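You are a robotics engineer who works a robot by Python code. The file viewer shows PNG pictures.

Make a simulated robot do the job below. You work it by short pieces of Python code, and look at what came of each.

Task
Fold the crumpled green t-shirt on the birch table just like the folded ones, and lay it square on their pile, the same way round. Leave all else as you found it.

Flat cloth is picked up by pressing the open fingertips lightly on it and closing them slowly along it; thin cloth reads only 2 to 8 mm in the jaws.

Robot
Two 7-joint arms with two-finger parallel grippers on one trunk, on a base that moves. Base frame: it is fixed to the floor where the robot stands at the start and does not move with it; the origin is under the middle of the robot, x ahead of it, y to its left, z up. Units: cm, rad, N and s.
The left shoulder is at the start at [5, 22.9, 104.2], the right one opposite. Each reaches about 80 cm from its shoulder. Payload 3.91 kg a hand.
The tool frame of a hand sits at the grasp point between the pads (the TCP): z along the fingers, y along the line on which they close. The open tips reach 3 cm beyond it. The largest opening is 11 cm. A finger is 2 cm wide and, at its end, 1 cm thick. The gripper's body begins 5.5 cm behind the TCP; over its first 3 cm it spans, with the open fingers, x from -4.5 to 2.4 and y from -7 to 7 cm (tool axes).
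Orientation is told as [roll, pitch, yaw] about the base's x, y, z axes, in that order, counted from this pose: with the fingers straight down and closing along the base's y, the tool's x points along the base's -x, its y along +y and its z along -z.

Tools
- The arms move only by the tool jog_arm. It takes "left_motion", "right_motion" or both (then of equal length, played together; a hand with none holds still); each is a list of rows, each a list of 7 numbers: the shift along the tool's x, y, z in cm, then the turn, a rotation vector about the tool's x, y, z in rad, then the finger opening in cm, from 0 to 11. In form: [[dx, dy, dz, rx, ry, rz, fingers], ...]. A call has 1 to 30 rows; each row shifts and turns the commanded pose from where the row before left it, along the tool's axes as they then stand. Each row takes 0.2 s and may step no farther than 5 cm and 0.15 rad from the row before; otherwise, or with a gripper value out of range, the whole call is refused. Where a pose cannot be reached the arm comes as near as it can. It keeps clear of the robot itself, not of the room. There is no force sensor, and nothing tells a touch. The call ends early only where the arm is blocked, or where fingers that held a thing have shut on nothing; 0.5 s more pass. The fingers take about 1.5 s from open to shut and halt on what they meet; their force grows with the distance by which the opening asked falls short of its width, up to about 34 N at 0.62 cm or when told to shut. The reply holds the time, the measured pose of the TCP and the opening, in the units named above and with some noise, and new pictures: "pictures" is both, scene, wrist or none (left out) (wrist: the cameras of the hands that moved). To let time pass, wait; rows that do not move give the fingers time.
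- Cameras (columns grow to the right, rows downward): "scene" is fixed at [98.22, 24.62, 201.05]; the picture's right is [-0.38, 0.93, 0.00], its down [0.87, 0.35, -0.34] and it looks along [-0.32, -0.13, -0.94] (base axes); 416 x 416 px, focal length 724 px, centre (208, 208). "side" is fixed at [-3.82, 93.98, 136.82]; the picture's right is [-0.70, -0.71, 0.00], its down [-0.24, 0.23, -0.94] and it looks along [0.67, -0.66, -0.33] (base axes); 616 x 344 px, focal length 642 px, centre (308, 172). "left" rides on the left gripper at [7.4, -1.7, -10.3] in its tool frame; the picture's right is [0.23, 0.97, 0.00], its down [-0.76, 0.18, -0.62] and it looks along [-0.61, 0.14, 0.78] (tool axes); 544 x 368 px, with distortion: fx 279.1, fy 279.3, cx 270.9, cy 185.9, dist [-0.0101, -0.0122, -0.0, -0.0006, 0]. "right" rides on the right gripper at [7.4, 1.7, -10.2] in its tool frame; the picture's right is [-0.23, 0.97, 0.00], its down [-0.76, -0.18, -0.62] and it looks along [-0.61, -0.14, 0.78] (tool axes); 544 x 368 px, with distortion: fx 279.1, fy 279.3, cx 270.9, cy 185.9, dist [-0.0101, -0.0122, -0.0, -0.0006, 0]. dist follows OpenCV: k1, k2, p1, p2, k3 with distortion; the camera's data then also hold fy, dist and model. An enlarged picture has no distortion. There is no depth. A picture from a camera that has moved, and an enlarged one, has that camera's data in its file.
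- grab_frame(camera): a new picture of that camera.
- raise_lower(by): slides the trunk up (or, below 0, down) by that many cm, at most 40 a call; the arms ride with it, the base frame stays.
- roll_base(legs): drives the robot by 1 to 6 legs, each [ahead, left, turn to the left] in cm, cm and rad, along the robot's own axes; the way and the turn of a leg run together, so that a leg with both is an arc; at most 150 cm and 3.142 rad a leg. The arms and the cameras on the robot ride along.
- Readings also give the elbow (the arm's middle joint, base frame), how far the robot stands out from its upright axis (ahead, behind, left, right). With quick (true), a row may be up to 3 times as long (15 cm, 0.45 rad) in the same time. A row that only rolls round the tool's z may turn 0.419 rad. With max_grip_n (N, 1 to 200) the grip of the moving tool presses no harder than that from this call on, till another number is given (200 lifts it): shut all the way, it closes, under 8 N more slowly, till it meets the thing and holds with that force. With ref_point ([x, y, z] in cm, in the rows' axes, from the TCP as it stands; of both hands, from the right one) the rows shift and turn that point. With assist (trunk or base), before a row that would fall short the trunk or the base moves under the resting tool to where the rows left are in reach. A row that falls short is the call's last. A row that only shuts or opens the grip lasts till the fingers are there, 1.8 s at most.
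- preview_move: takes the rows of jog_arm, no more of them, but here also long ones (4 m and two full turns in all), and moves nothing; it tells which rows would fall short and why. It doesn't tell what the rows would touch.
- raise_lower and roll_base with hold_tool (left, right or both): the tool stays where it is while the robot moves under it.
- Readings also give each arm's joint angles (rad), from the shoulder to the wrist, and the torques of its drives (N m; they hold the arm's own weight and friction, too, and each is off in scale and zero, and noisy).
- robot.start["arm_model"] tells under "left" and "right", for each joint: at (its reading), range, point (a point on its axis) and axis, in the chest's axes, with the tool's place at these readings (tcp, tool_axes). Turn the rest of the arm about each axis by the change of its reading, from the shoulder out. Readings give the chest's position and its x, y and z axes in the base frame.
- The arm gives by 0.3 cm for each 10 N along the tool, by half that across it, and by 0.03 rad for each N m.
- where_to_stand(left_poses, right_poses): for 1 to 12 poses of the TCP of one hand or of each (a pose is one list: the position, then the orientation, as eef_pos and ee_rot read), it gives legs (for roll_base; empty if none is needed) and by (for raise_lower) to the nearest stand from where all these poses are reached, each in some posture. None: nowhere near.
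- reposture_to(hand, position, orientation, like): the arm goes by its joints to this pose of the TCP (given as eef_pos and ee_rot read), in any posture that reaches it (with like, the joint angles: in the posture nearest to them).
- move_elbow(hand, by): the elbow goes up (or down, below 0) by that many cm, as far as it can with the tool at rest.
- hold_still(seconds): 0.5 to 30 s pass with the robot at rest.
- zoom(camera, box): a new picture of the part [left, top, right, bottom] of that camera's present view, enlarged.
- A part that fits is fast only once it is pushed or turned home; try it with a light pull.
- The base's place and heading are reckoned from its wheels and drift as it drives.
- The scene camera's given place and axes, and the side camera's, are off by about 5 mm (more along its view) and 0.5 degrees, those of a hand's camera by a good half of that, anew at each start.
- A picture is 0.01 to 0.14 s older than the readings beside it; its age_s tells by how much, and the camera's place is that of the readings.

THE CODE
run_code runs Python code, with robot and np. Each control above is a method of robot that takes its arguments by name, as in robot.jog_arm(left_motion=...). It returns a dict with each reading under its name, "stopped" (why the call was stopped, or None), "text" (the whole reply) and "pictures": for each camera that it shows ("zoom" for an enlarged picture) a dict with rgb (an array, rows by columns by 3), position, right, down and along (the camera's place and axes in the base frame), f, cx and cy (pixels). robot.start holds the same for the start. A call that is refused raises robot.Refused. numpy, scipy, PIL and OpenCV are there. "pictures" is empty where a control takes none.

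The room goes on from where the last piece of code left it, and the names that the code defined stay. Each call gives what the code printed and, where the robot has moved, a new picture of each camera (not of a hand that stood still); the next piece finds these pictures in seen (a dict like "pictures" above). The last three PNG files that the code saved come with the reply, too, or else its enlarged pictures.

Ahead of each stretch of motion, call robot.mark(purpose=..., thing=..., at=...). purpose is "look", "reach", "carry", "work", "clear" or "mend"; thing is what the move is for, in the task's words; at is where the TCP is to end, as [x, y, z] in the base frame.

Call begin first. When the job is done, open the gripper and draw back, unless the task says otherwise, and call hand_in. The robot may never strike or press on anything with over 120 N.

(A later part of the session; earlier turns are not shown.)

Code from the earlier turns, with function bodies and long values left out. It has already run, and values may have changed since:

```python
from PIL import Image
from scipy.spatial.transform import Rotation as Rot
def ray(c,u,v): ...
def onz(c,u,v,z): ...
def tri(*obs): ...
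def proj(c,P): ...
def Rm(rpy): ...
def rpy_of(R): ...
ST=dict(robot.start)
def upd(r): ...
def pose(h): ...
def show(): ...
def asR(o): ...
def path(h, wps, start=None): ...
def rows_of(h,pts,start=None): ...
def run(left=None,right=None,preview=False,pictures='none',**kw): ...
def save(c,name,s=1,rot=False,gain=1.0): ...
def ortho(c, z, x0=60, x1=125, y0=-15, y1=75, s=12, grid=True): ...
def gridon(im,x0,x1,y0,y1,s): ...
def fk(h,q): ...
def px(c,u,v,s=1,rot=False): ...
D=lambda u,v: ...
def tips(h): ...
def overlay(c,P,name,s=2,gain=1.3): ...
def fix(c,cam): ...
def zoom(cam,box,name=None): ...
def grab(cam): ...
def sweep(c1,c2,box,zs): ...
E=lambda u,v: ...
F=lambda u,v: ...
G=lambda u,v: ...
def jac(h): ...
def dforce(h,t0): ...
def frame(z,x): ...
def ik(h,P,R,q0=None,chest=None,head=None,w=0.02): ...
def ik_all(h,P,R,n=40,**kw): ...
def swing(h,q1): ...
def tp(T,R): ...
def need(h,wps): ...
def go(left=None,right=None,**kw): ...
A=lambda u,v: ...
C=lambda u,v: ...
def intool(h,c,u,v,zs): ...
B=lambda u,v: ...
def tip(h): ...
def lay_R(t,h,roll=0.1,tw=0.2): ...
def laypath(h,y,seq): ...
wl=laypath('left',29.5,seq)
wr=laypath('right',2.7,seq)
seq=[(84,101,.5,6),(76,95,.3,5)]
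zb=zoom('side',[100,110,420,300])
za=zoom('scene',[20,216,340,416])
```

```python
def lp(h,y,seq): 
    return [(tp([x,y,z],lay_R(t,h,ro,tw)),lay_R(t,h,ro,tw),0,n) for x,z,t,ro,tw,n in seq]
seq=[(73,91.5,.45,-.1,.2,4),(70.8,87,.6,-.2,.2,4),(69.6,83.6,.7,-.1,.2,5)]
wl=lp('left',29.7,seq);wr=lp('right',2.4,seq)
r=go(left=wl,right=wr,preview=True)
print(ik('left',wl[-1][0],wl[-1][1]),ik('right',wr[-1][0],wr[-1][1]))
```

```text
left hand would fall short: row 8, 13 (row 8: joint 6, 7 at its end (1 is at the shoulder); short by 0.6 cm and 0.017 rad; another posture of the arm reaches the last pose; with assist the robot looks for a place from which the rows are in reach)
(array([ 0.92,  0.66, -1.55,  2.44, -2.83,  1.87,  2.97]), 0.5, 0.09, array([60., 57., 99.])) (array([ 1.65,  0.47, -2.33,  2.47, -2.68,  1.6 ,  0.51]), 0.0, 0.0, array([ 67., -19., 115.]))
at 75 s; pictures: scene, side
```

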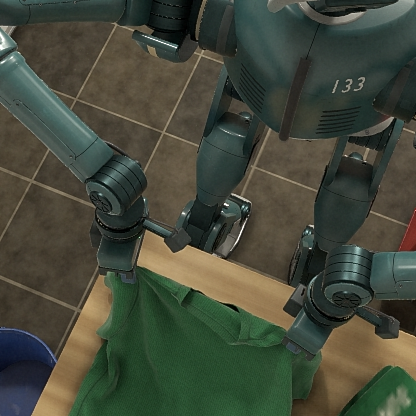

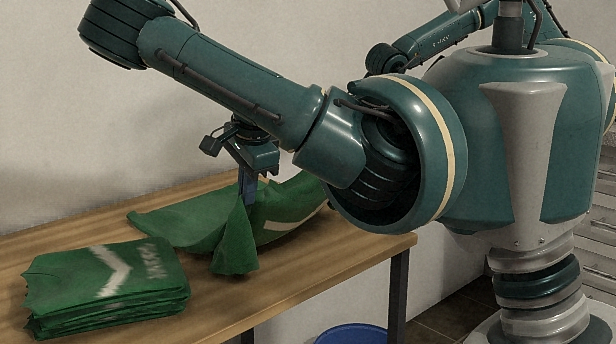

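```python
seq=[(73,91.5,.3,-.05,.3,4),(70.8,87,.3,-.05,.35,4),(69.6,83.4,.3,0,.4,5)]
wl=lp('left',29.7,seq);wr=lp('right',2.4,seq)
r=go(left=wl,right=wr,preview=True)
print(ik('left',wl[-1][0],wl[-1][1]),ik('right',wr[-1][0],wr[-1][1]))
if 'every row' in r['text']:
    go(left=wl,right=wr);show()
    zb=zoom('side',[100,130,420,310]);save(zb,'b.png',2,gain=1.5)
    za=zoom('scene',[60,216,360,416]);save(za,'a.png',2.4,gain=1.2)
```

```text
every row is in reach
(array([ 1.64,  0.68, -2.04,  2.34, -2.15,  1.28,  2.97]), 0.0, 0.0, array([ 65.,  58., 115.])) (array([ 1.89,  0.61, -2.32,  2.35, -2.12,  1.06, -0.1 ]), 0.0, 0.0, array([ 64., -23., 121.]))
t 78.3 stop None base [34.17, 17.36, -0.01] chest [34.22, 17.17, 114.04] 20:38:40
left [68.77, 29.7, 86.41] [0.274, 0.117, -1.964] gap 0.3 q [1.574, 0.702, -1.962, 2.335, -2.149, 1.337, 2.92] el [64.4, 58.39, 113.41]
right [68.79, 2.37, 86.34] [0.277, -0.115, -1.188] gap 0.3 q [1.827, 0.661, -2.241, 2.351, -2.126, 1.122, -0.147] el [63.8, -23.79, 119.3]
at 79 s; pictures: scene, right, left, side, b.png, a.png
```

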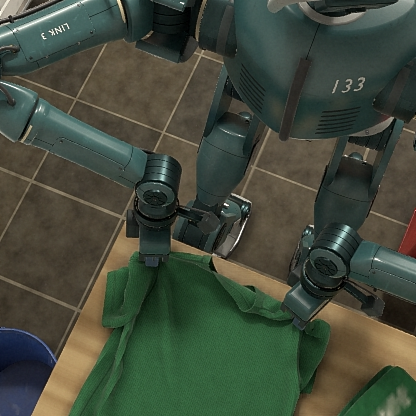

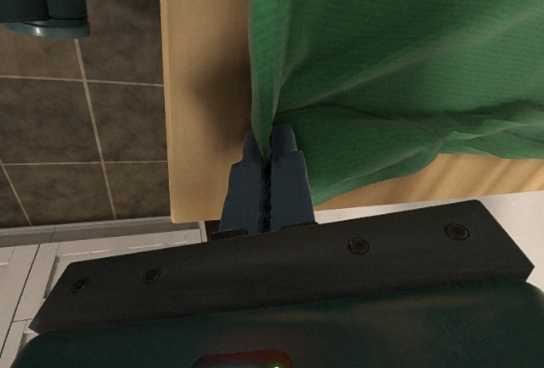

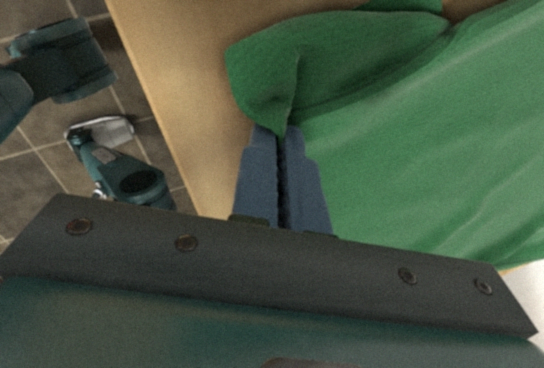

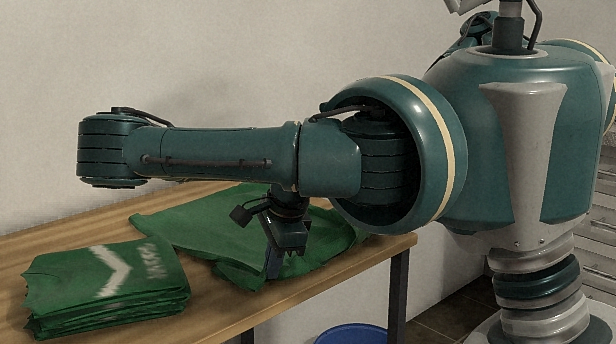

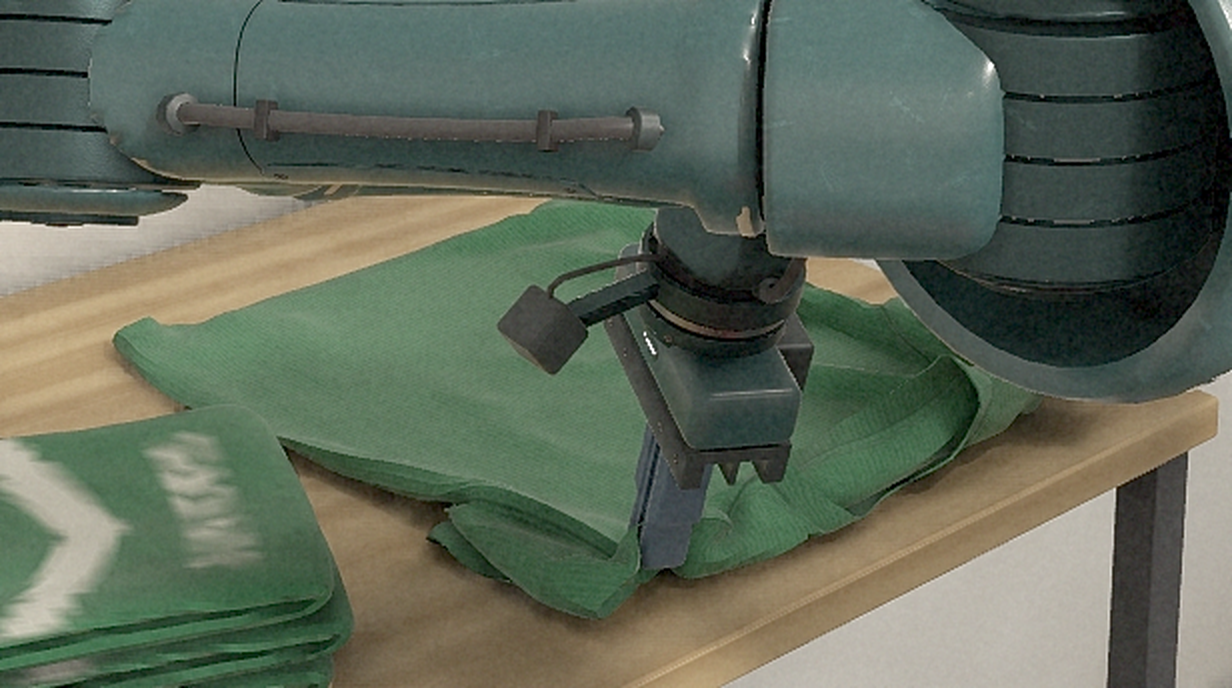

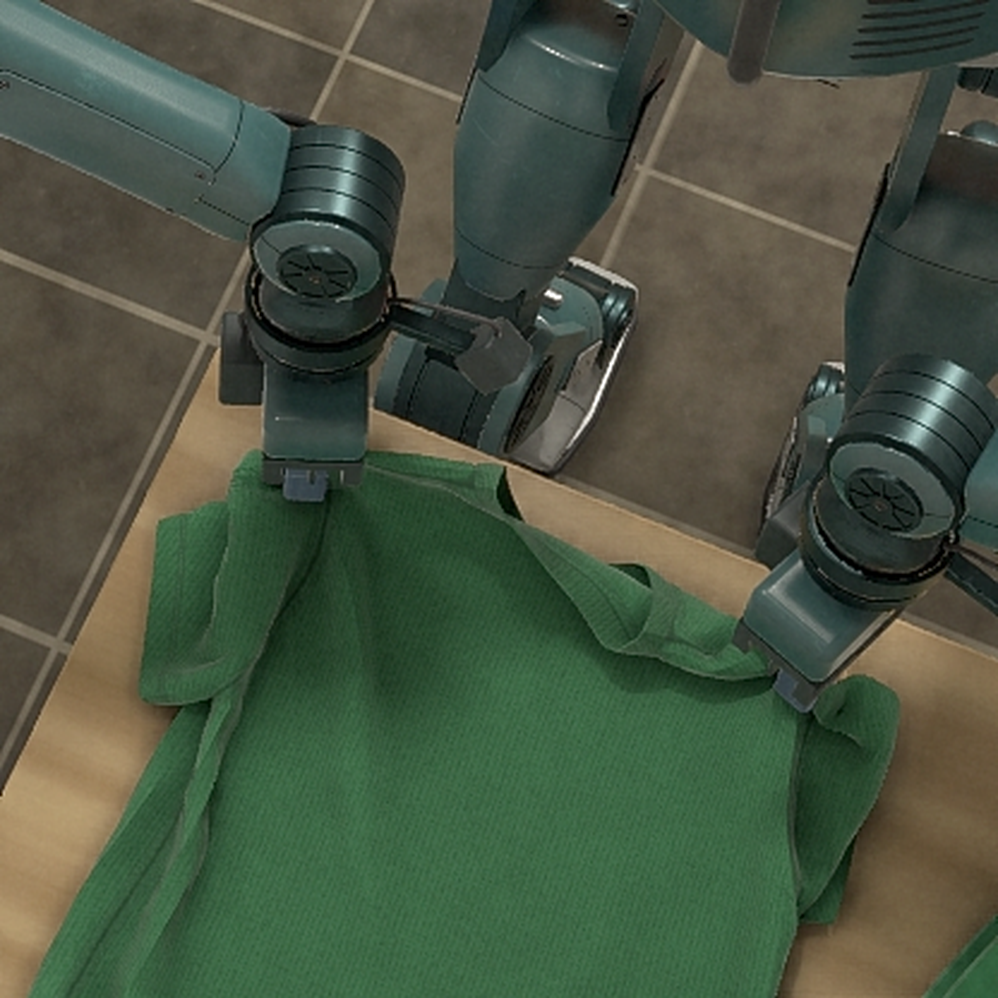

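```python
robot.mark(purpose='clear',thing='green t-shirt',at=[82,8,110])
W={}
for h in('left','right'):
    p,R=pose(h)
    W[h]=[(p+[-1.0,0,0],None,3.5,3),(p+[-2.0,0,1.5],None,4,2),(p+[-1.5,0,6],None,4,2)]
W['left'].append(([84,38,110],[0,0,-1.9],5,8));W['right'].append(([84,2,110],[0,0,-1.9],5,8))
go(left=W['left'],right=W['right']);show()
cl=grab('left');cr=grab('right');cs=grab('scene')
H=82.0
Image.fromarray(ortho(cl,82.4,60,125,-15,55,14)).save('a.png')
Image.fromarray(ortho(cr,82.4,60,125,-15,55,14)).save('b.png')
za=zoom('scene',[60,216,360,416]);save(za,'c.png',2.4,gain=1.2)
```

```text
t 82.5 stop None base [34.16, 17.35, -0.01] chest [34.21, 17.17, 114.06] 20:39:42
left [83.87, 38.08, 110.06] [0.004, 0.001, -1.899] gap 4.98 q [1.908, 0.714, -1.59, 1.524, -1.325, 1.782, 2.086] el [62.87, 58.59, 122.19]
right [83.93, 2.09, 109.98] [-0.002, 0.003, -1.899] gap 5.09 q [2.124, 0.513, -1.922, 1.468, -1.091, 1.566, -0.382] el [63.09, -19.58, 128.1]
at 83 s; pictures: scene, right, left, side, a.png, b.png, c.png
```

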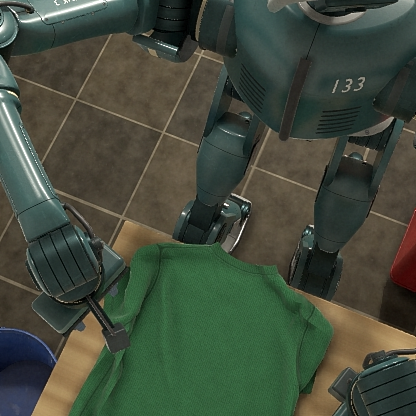

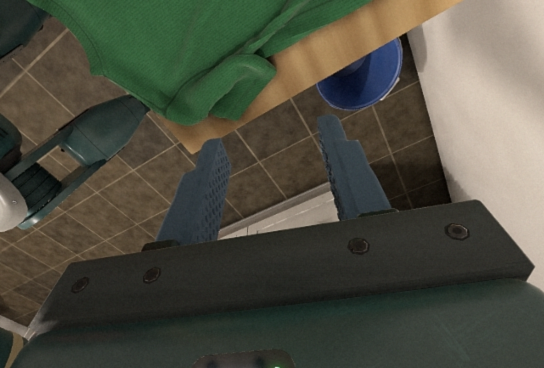

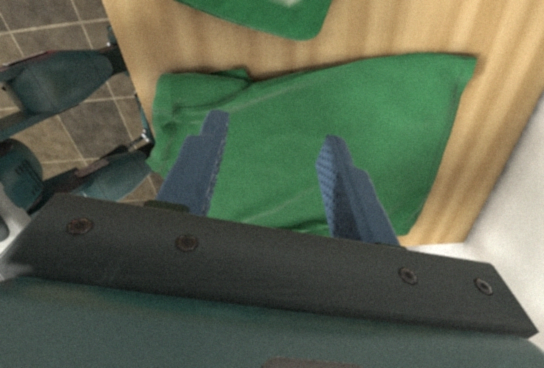

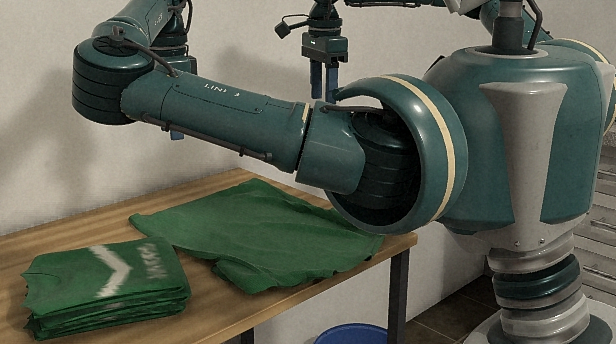

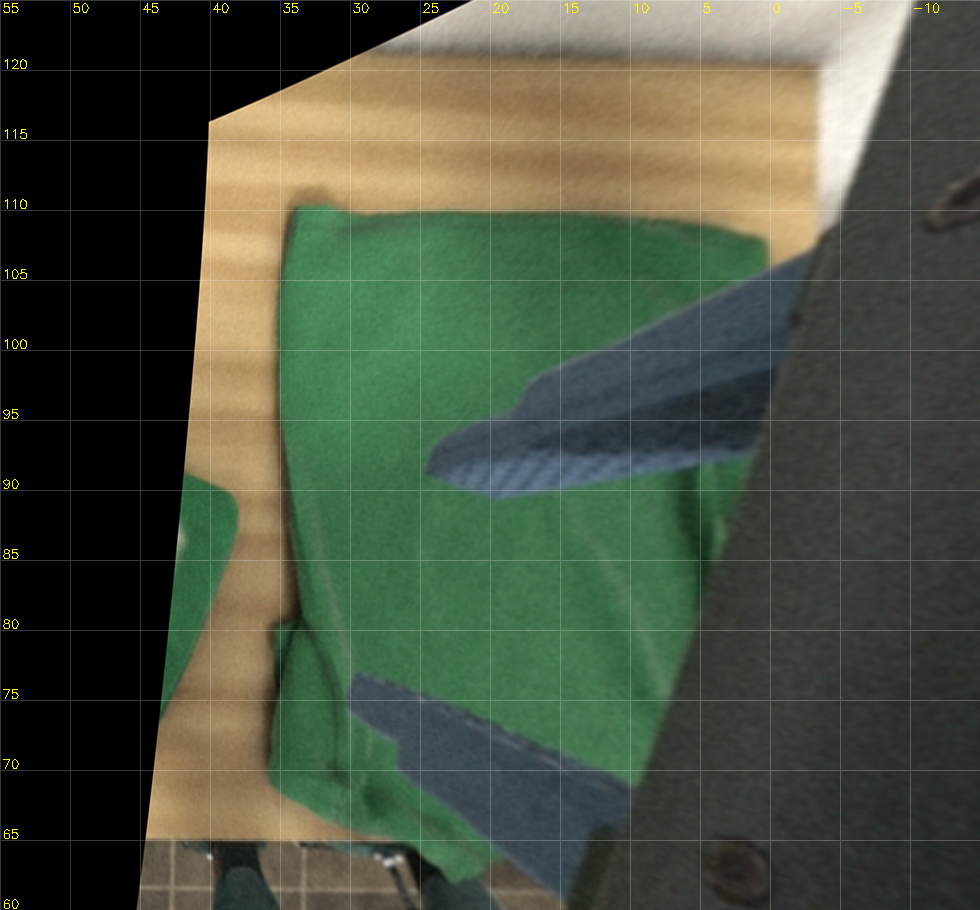

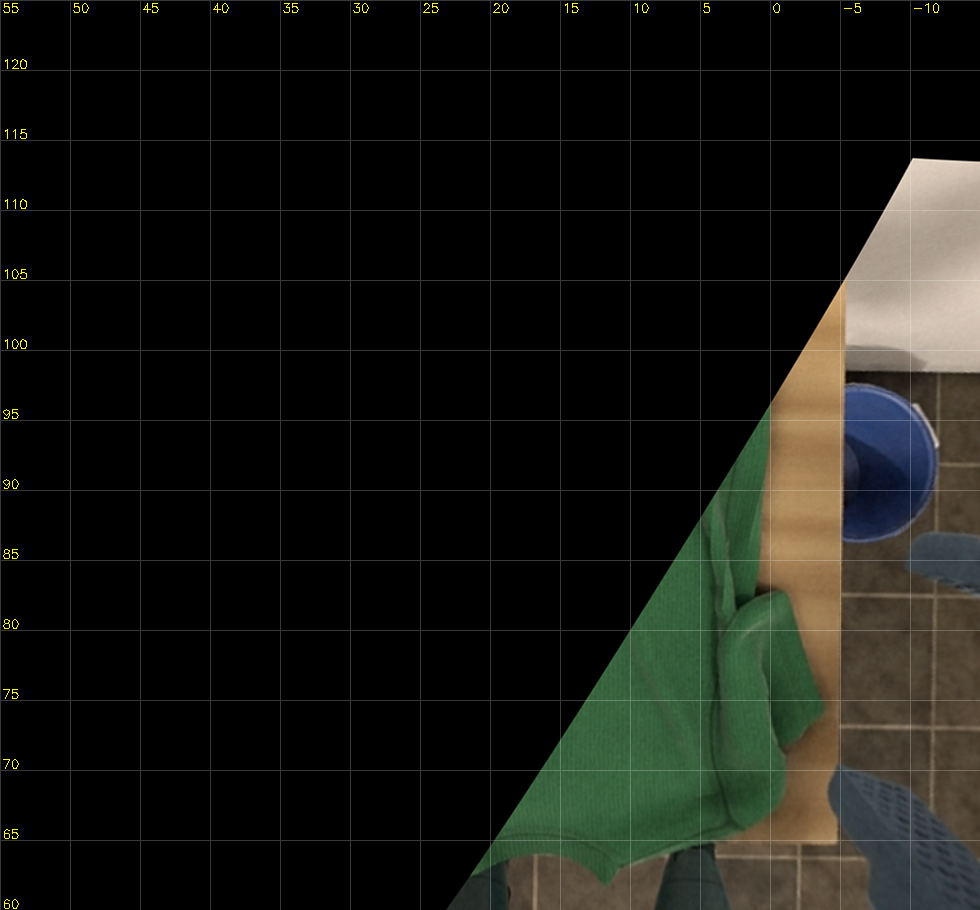

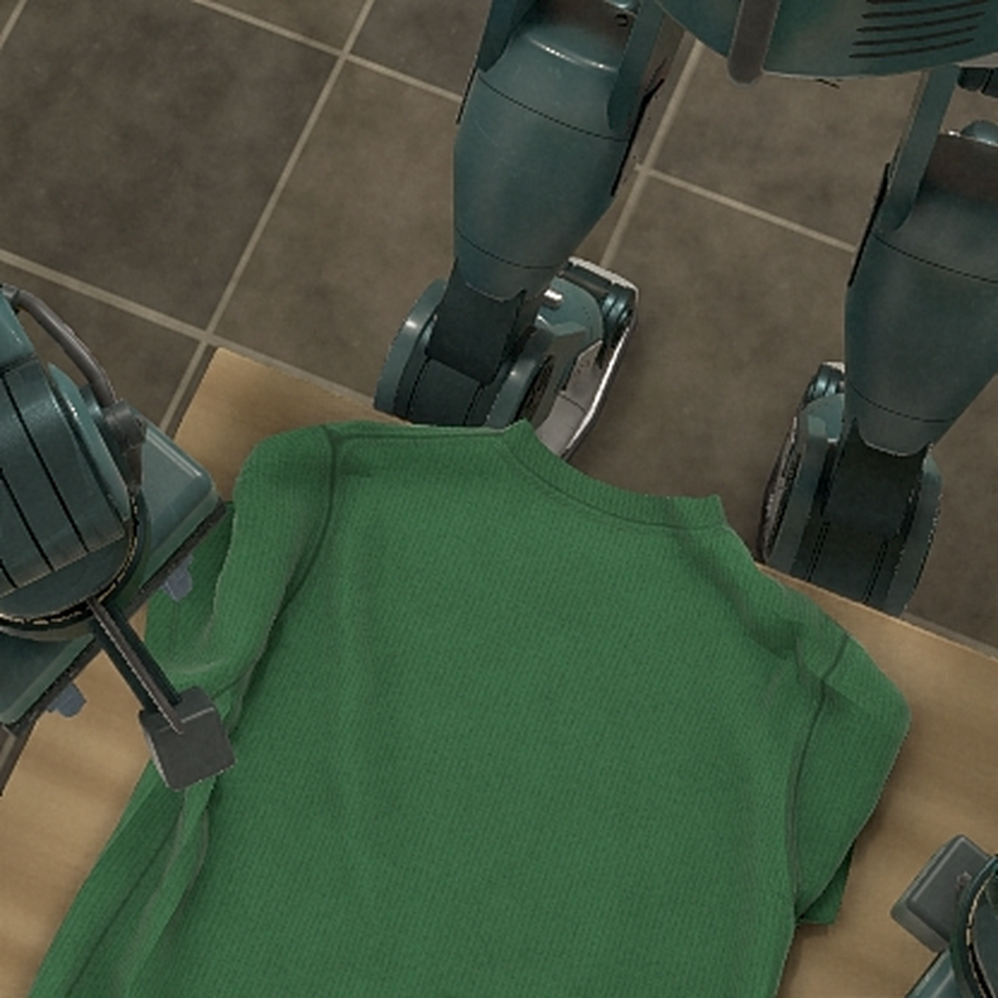

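```python
za=zoom('right',[140,0,330,150]);save(za,'a.png',2,gain=1.4)
zb=zoom('side',[200,240,290,300]);save(zb,'b.png',2,gain=1.7)
zc=zoom('left',[140,45,280,150]);save(zc,'c.png',2,gain=1.4)
```

```text
at 83 s; pictures: a.png, b.png, c.png
```

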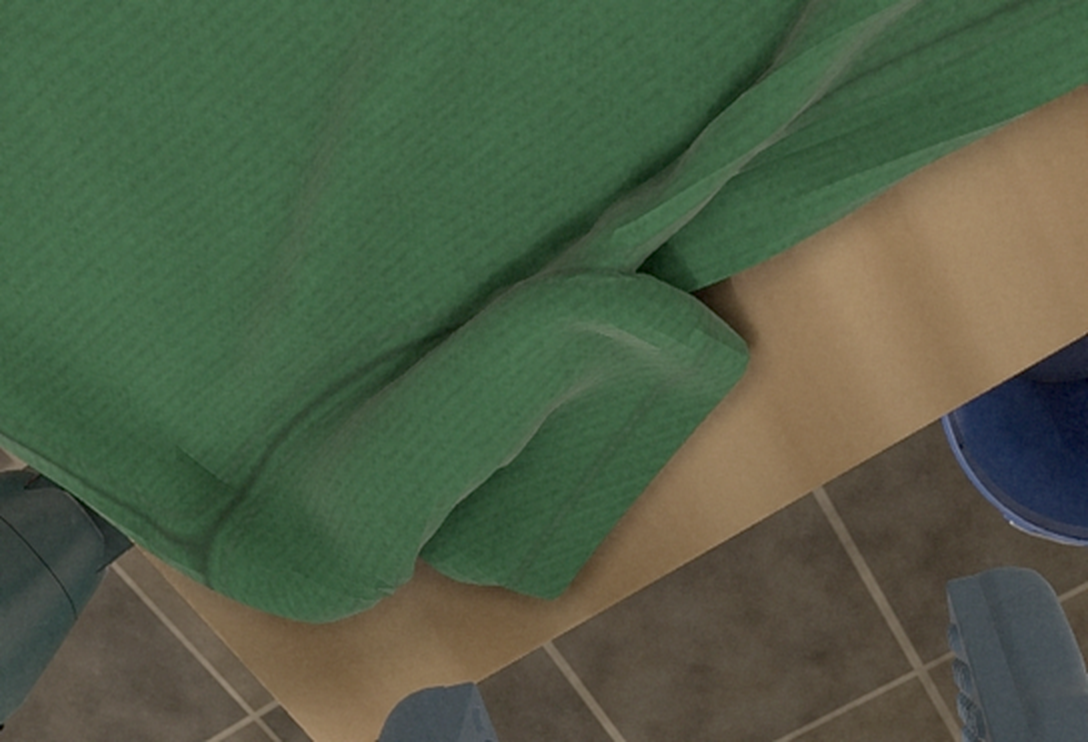

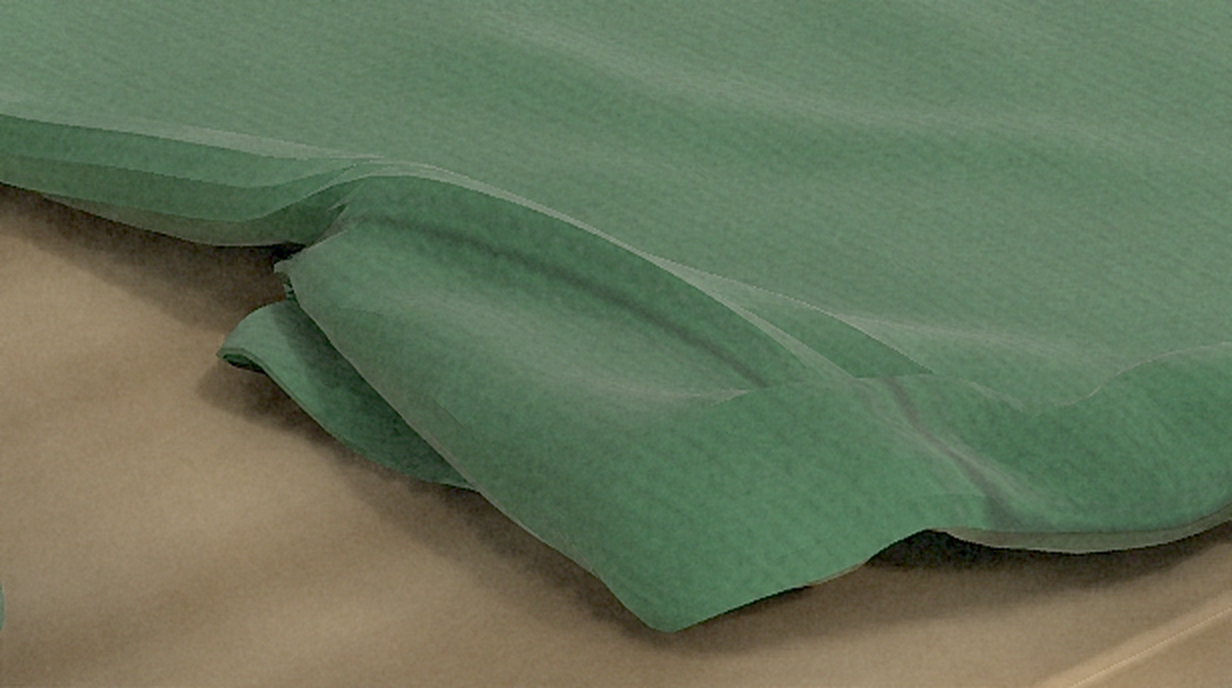

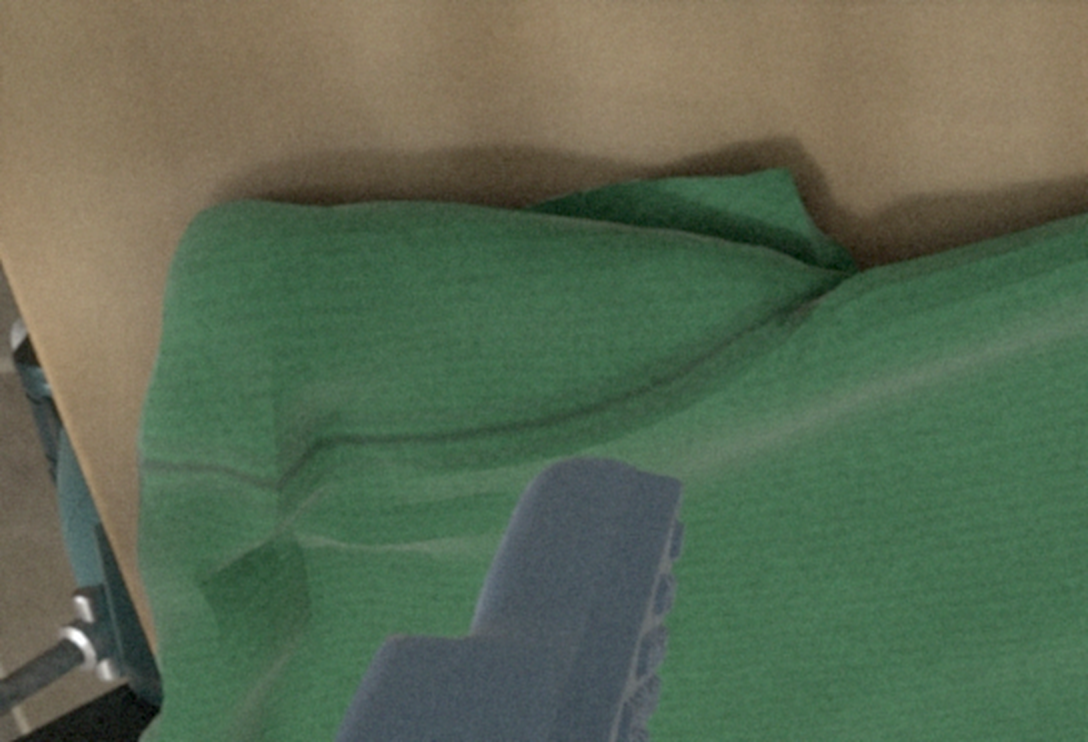

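```python
PI=np.pi
robot.mark(purpose='reach',thing='sleeves of the green t-shirt',at=[76.5,-2.2,93])
wl=[([72.5,34.8,93],[0,0,-PI],4,10)];wr=[([76.5,-2.2,93],[0,0,-PI+0.33],3.4,10)]
go(left=wl,right=wr,preview=True)
go(left=wl,right=wr);show()
cl=grab('left');cr=grab('right')
Image.fromarray(ortho(cl,83,60,90,22,50,28)).save('a.png')
Image.fromarray(ortho(cr,82.3,62,92,-12,16,28)).save('b.png')
```

```text
every row is in reach
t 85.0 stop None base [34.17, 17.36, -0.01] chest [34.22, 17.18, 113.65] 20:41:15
left [72.48, 34.76, 92.95] [-0.004, -0.002, -3.14] gap 4.1 q [1.656, 0.871, -1.728, 2.11, -1.571, 1.468, 1.244] el [61.0, 62.31, 115.2]
right [76.56, -2.25, 92.94] [0.004, 0.003, -2.81] gap 3.38 q [2.032, 0.728, -2.206, 1.946, -1.356, 1.166, 0.726] el [61.1, -25.4, 123.39]
at 85 s; pictures: scene, right, left, side, a.png, b.png
```

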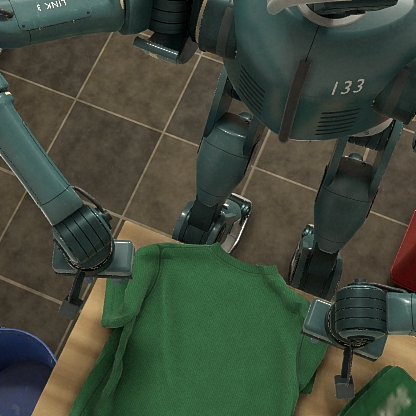

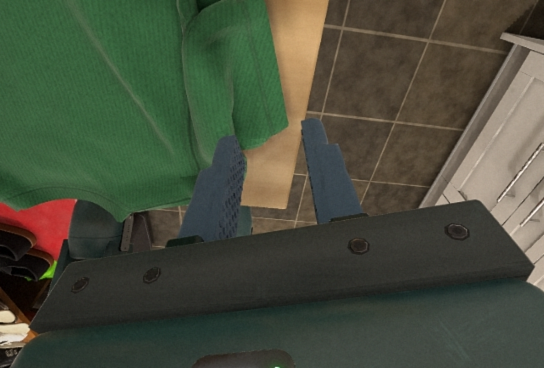

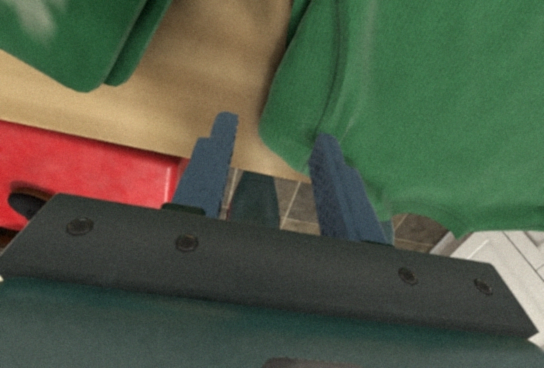

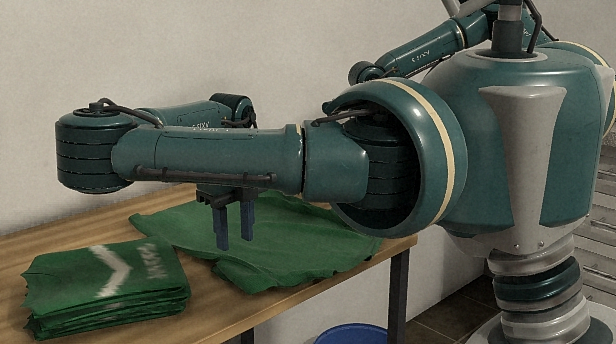

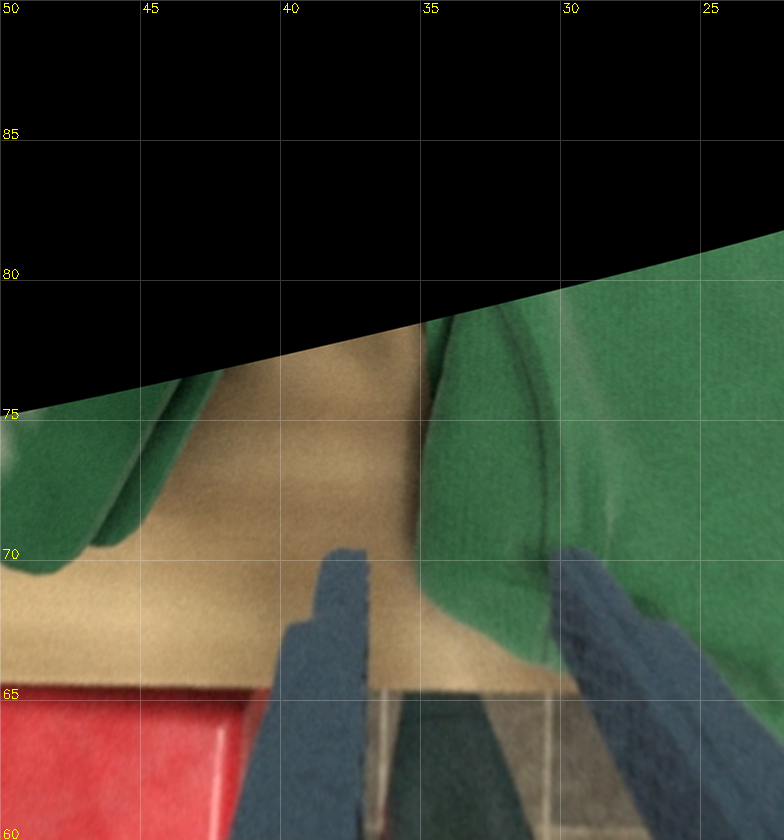

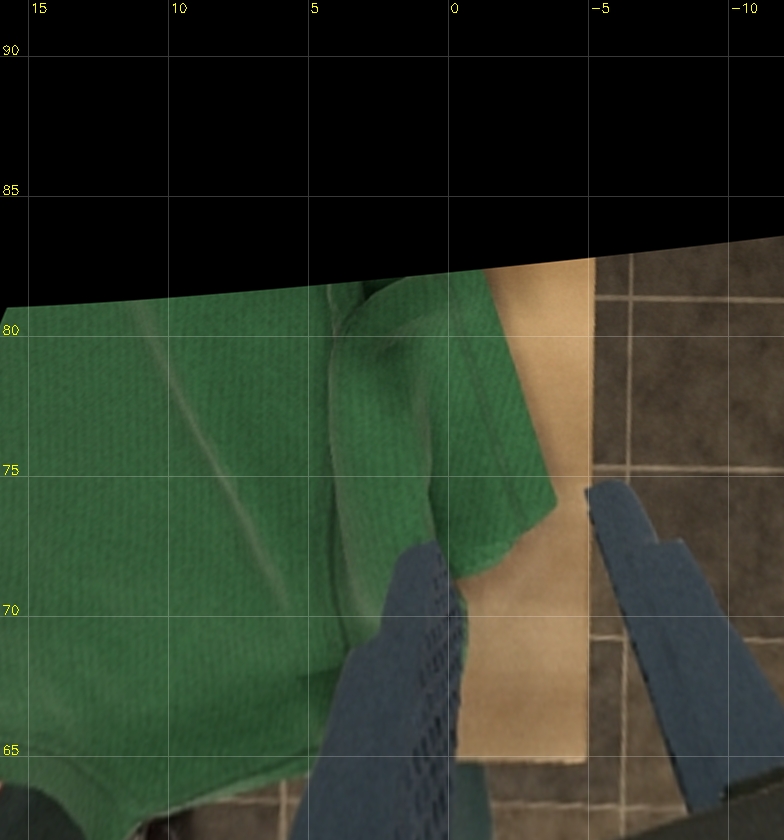

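```python
go(left=[([72,34.3,86.2],[0,0,-PI],4,4)],right=[([76.7,-2.1,86.2],[0,0,-PI+0.3],3.4,4)])
tl=ST['left_joint torques'];tr=ST['right_joint torques']
go(left=[([72,34.3,85.2],[0,0,-PI],4,2)],right=[([76.7,-2.1,85.1],[0,0,-PI+0.3],3.4,2)]);show()
print(dforce('left',tl),dforce('right',tr))
za=zoom('left',[180,60,380,210]);save(za,'a.png',1.6,gain=1.4)
zb=zoom('right',[180,60,380,210]);save(zb,'b.png',1.6,gain=1.4)
zc=zoom('side',[200,240,290,300]);save(zc,'c.png',1.6,gain=1.7)
```

```text
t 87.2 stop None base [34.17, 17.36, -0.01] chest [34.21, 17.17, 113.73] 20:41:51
left [72.03, 34.25, 85.3] [0.0, -0.002, 3.138] gap 4.1 q [1.504, 0.834, -1.819, 2.075, -1.758, 1.333, 1.272] el [61.68, 61.49, 111.68]
right [76.78, -2.14, 85.18] [0.0, 0.0, -2.846] gap 3.38 q [1.822, 0.698, -2.211, 1.885, -1.524, 1.063, 0.81] el [63.2, -24.7, 118.69]
[0.1 0.1 4.1] [-0.6 -0.8  1.7]
at 87 s; pictures: scene, right, left, side, a.png, b.png, c.png
```

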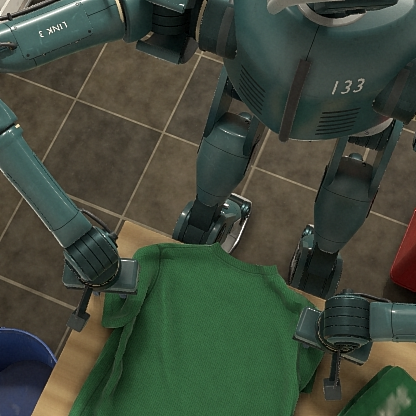

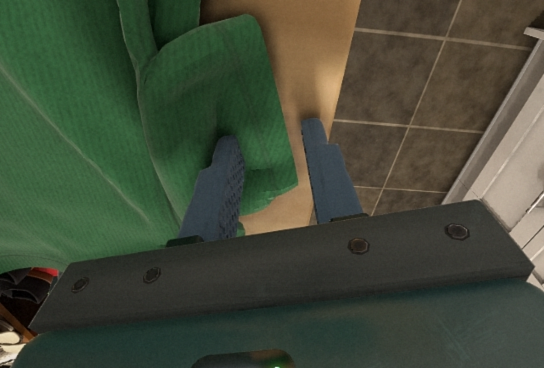

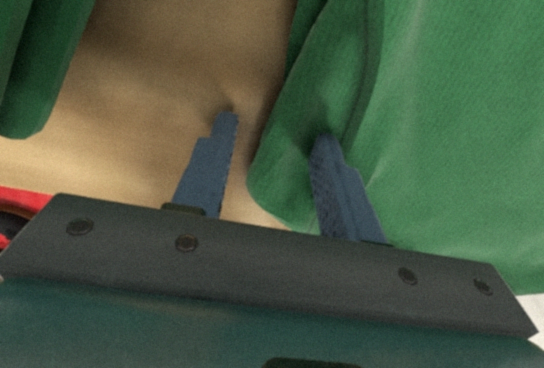

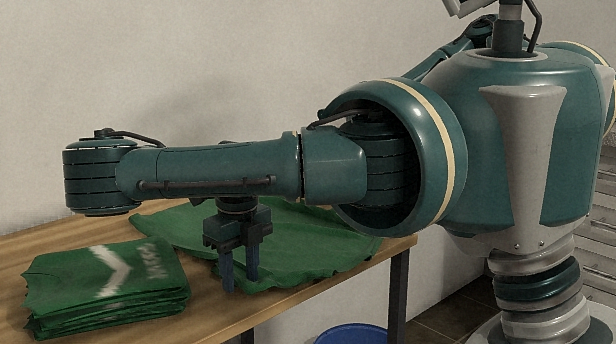

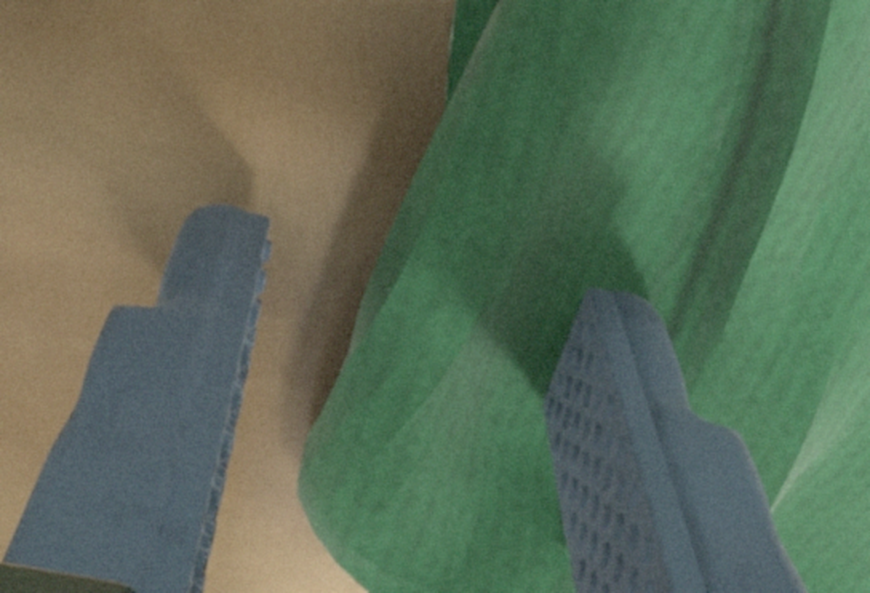

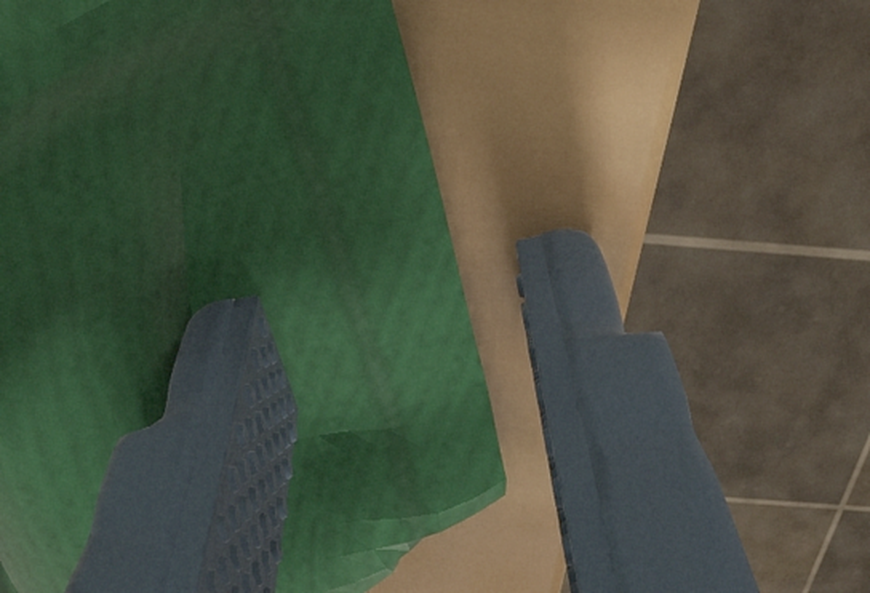

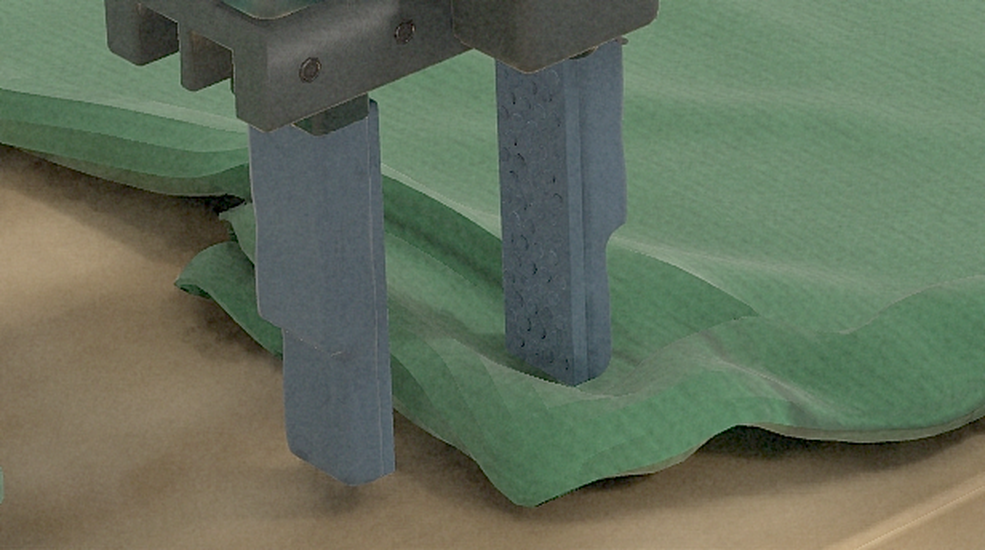

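```python
robot.mark(purpose='work',thing='sleeves of the green t-shirt: pinch and draw out',at=[76,-4.5,87])
go(left=[([72,34.3,85.2],[0,0,-PI],4,1),([72,34.0,85.2],None,0,8),(None,None,0,1)],right=[([76.7,-2.1,84.9],[0,0,-PI+0.3],3.4,1),(None,None,0,8),(None,None,0,1)]);show()
go(left=[([72,35,88],None,0,3),([72,34,92.5],None,0,4)],right=[([76,-3,87],None,0,3),([74.5,-5,87],None,0,4)]);show()
za=zoom('left',[130,20,430,230]);save(za,'a.png',1.6,gain=1.4)
zb=zoom('scene',[60,216,360,416]);save(zb,'b.png',2.4,gain=1.2)
zc=zoom('side',[180,200,320,305]);save(zc,'c.png',2,gain=1.7)
```

```text
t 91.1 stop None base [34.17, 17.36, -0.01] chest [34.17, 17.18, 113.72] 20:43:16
left [71.95, 34.1, 85.29] [0.0, 0.007, -3.14] gap 0.34 q [1.501, 0.831, -1.817, 2.08, -1.768, 1.333, 1.29] el [61.8, 61.4, 111.59]
right [76.66, -2.03, 85.09] [-0.002, 0.009, -2.843] gap 0.23 q [1.819, 0.702, -2.21, 1.894, -1.536, 1.056, 0.817] el [63.2, -24.7, 118.6]
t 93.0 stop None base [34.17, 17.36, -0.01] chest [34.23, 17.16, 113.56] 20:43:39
left [72.11, 33.89, 92.37] [-0.002, 0.005, -3.138] gap 0.34 q [1.63, 0.852, -1.716, 2.122, -1.595, 1.464, 1.281] el [61.49, 61.91, 114.6]
right [74.51, -5.06, 86.82] [-0.002, 0.005, -2.845] gap 0.23 q [1.847, 0.857, -2.175, 2.004, -1.567, 1.134, 0.787] el [59.9, -28.3, 118.29]
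at 93 s; pictures: scene, right, left, side, a.png, b.png, c.png
```

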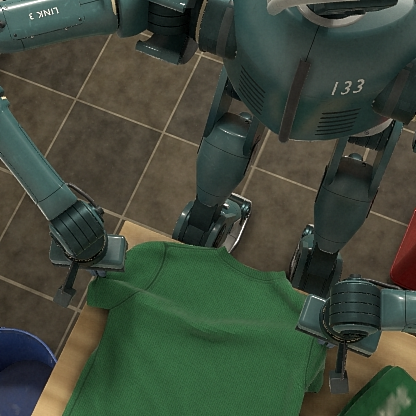

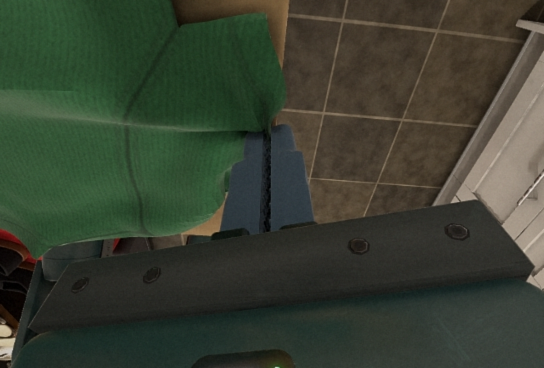

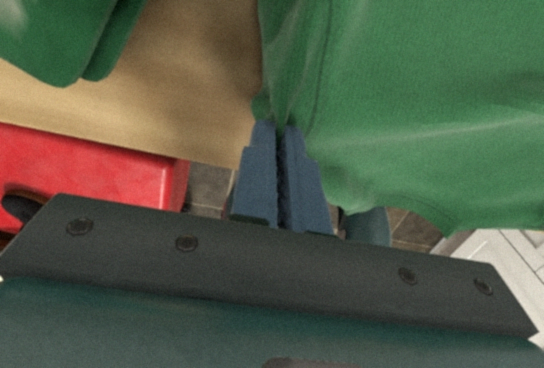

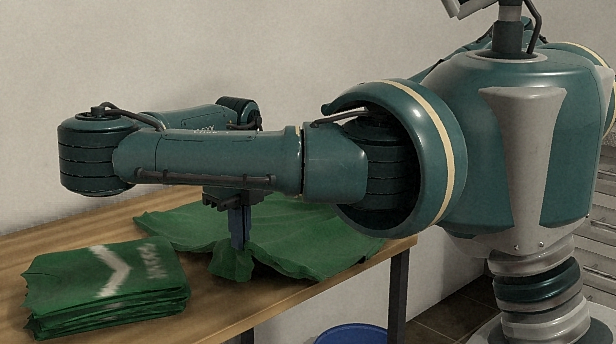

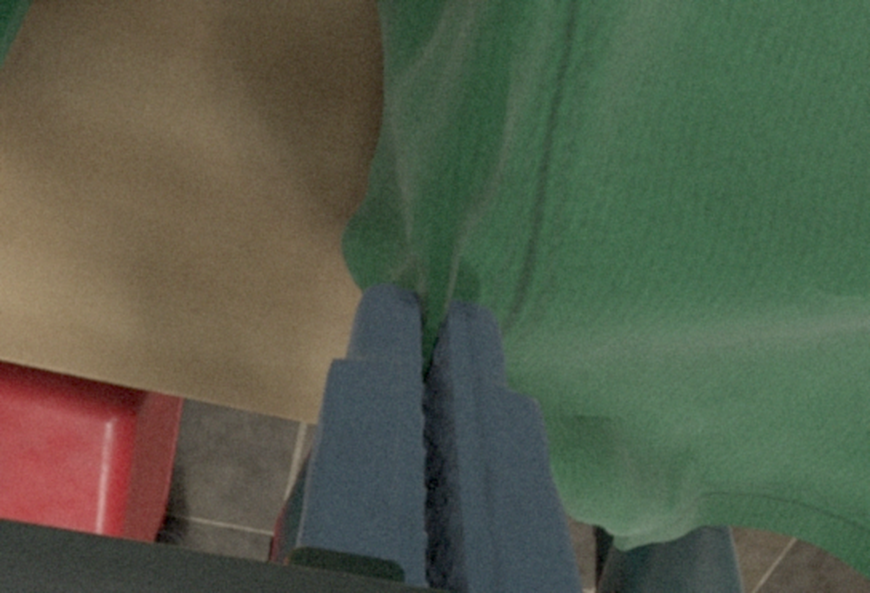

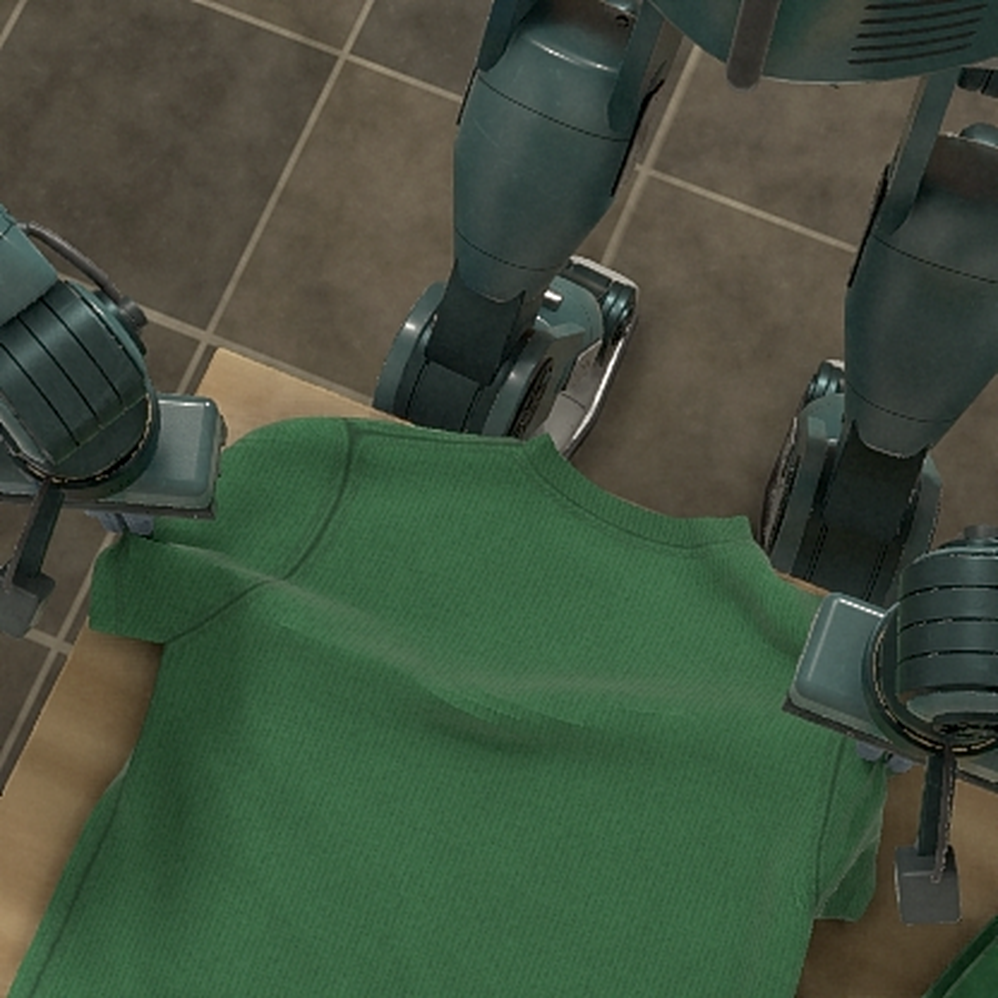

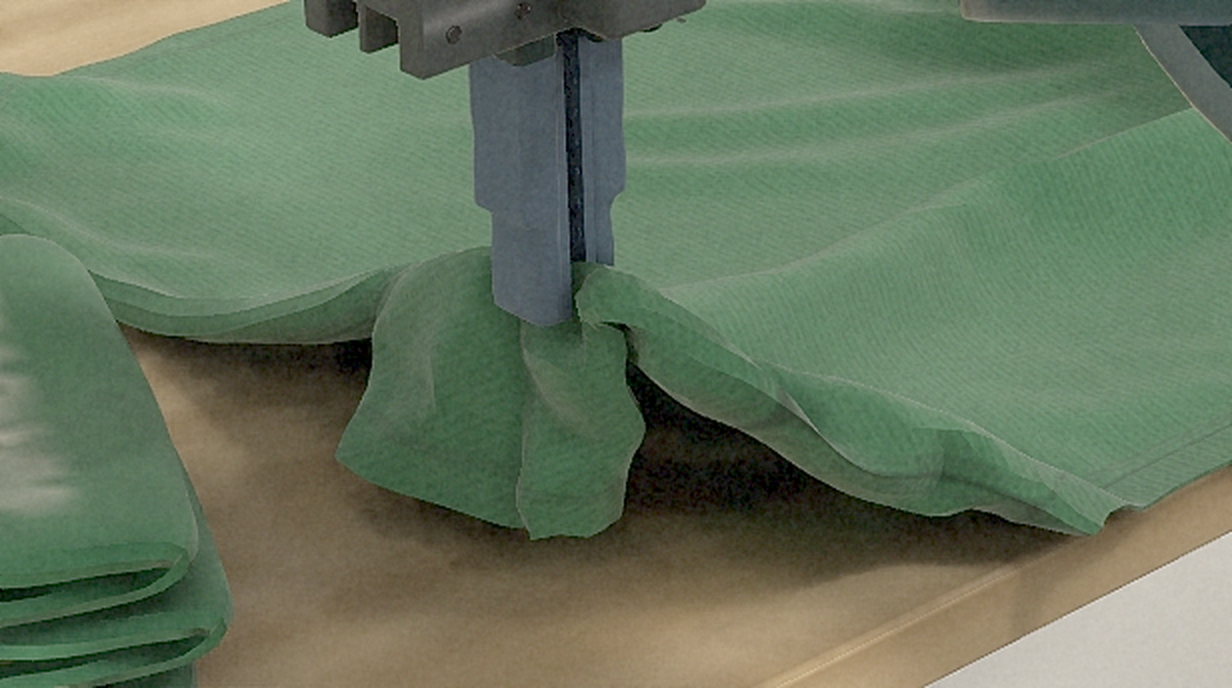

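```python
robot.mark(purpose='work',thing='sleeve of the green t-shirt: lay its end outward',at=[72,29.5,86.6])
go(left=[([72,34,91.3],None,0,1),([72,32.3,89.3],None,0,3),([72,29.8,86.6],None,0,4),([72,30.2,86.6],None,3,3),([73.5,33,92],None,3.6,4)]);show()
cl=grab('left');Image.fromarray(ortho(cl,82.5,60,90,22,50,28)).save('a.png')
zb=zoom('scene',[60,216,360,416]);save(zb,'b.png',2.4,gain=1.2)
zc=zoom('side',[180,200,320,305]);save(zc,'c.png',2,gain=1.7)
```

```text
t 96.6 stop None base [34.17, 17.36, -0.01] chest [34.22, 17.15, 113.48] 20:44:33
left [73.45, 33.03, 91.98] [0.0, 0.0, -3.138] gap 3.57 q [1.621, 0.805, -1.716, 2.059, -1.59, 1.459, 1.264] el [62.51, 60.8, 114.41]
right [74.5, -5.05, 86.81] [-0.002, 0.004, -2.845] gap 0.23 q [1.848, 0.855, -2.175, 2.004, -1.566, 1.136, 0.785] el [59.9, -28.3, 118.29]
at 97 s; pictures: scene, left, side, a.png, b.png, c.png
```

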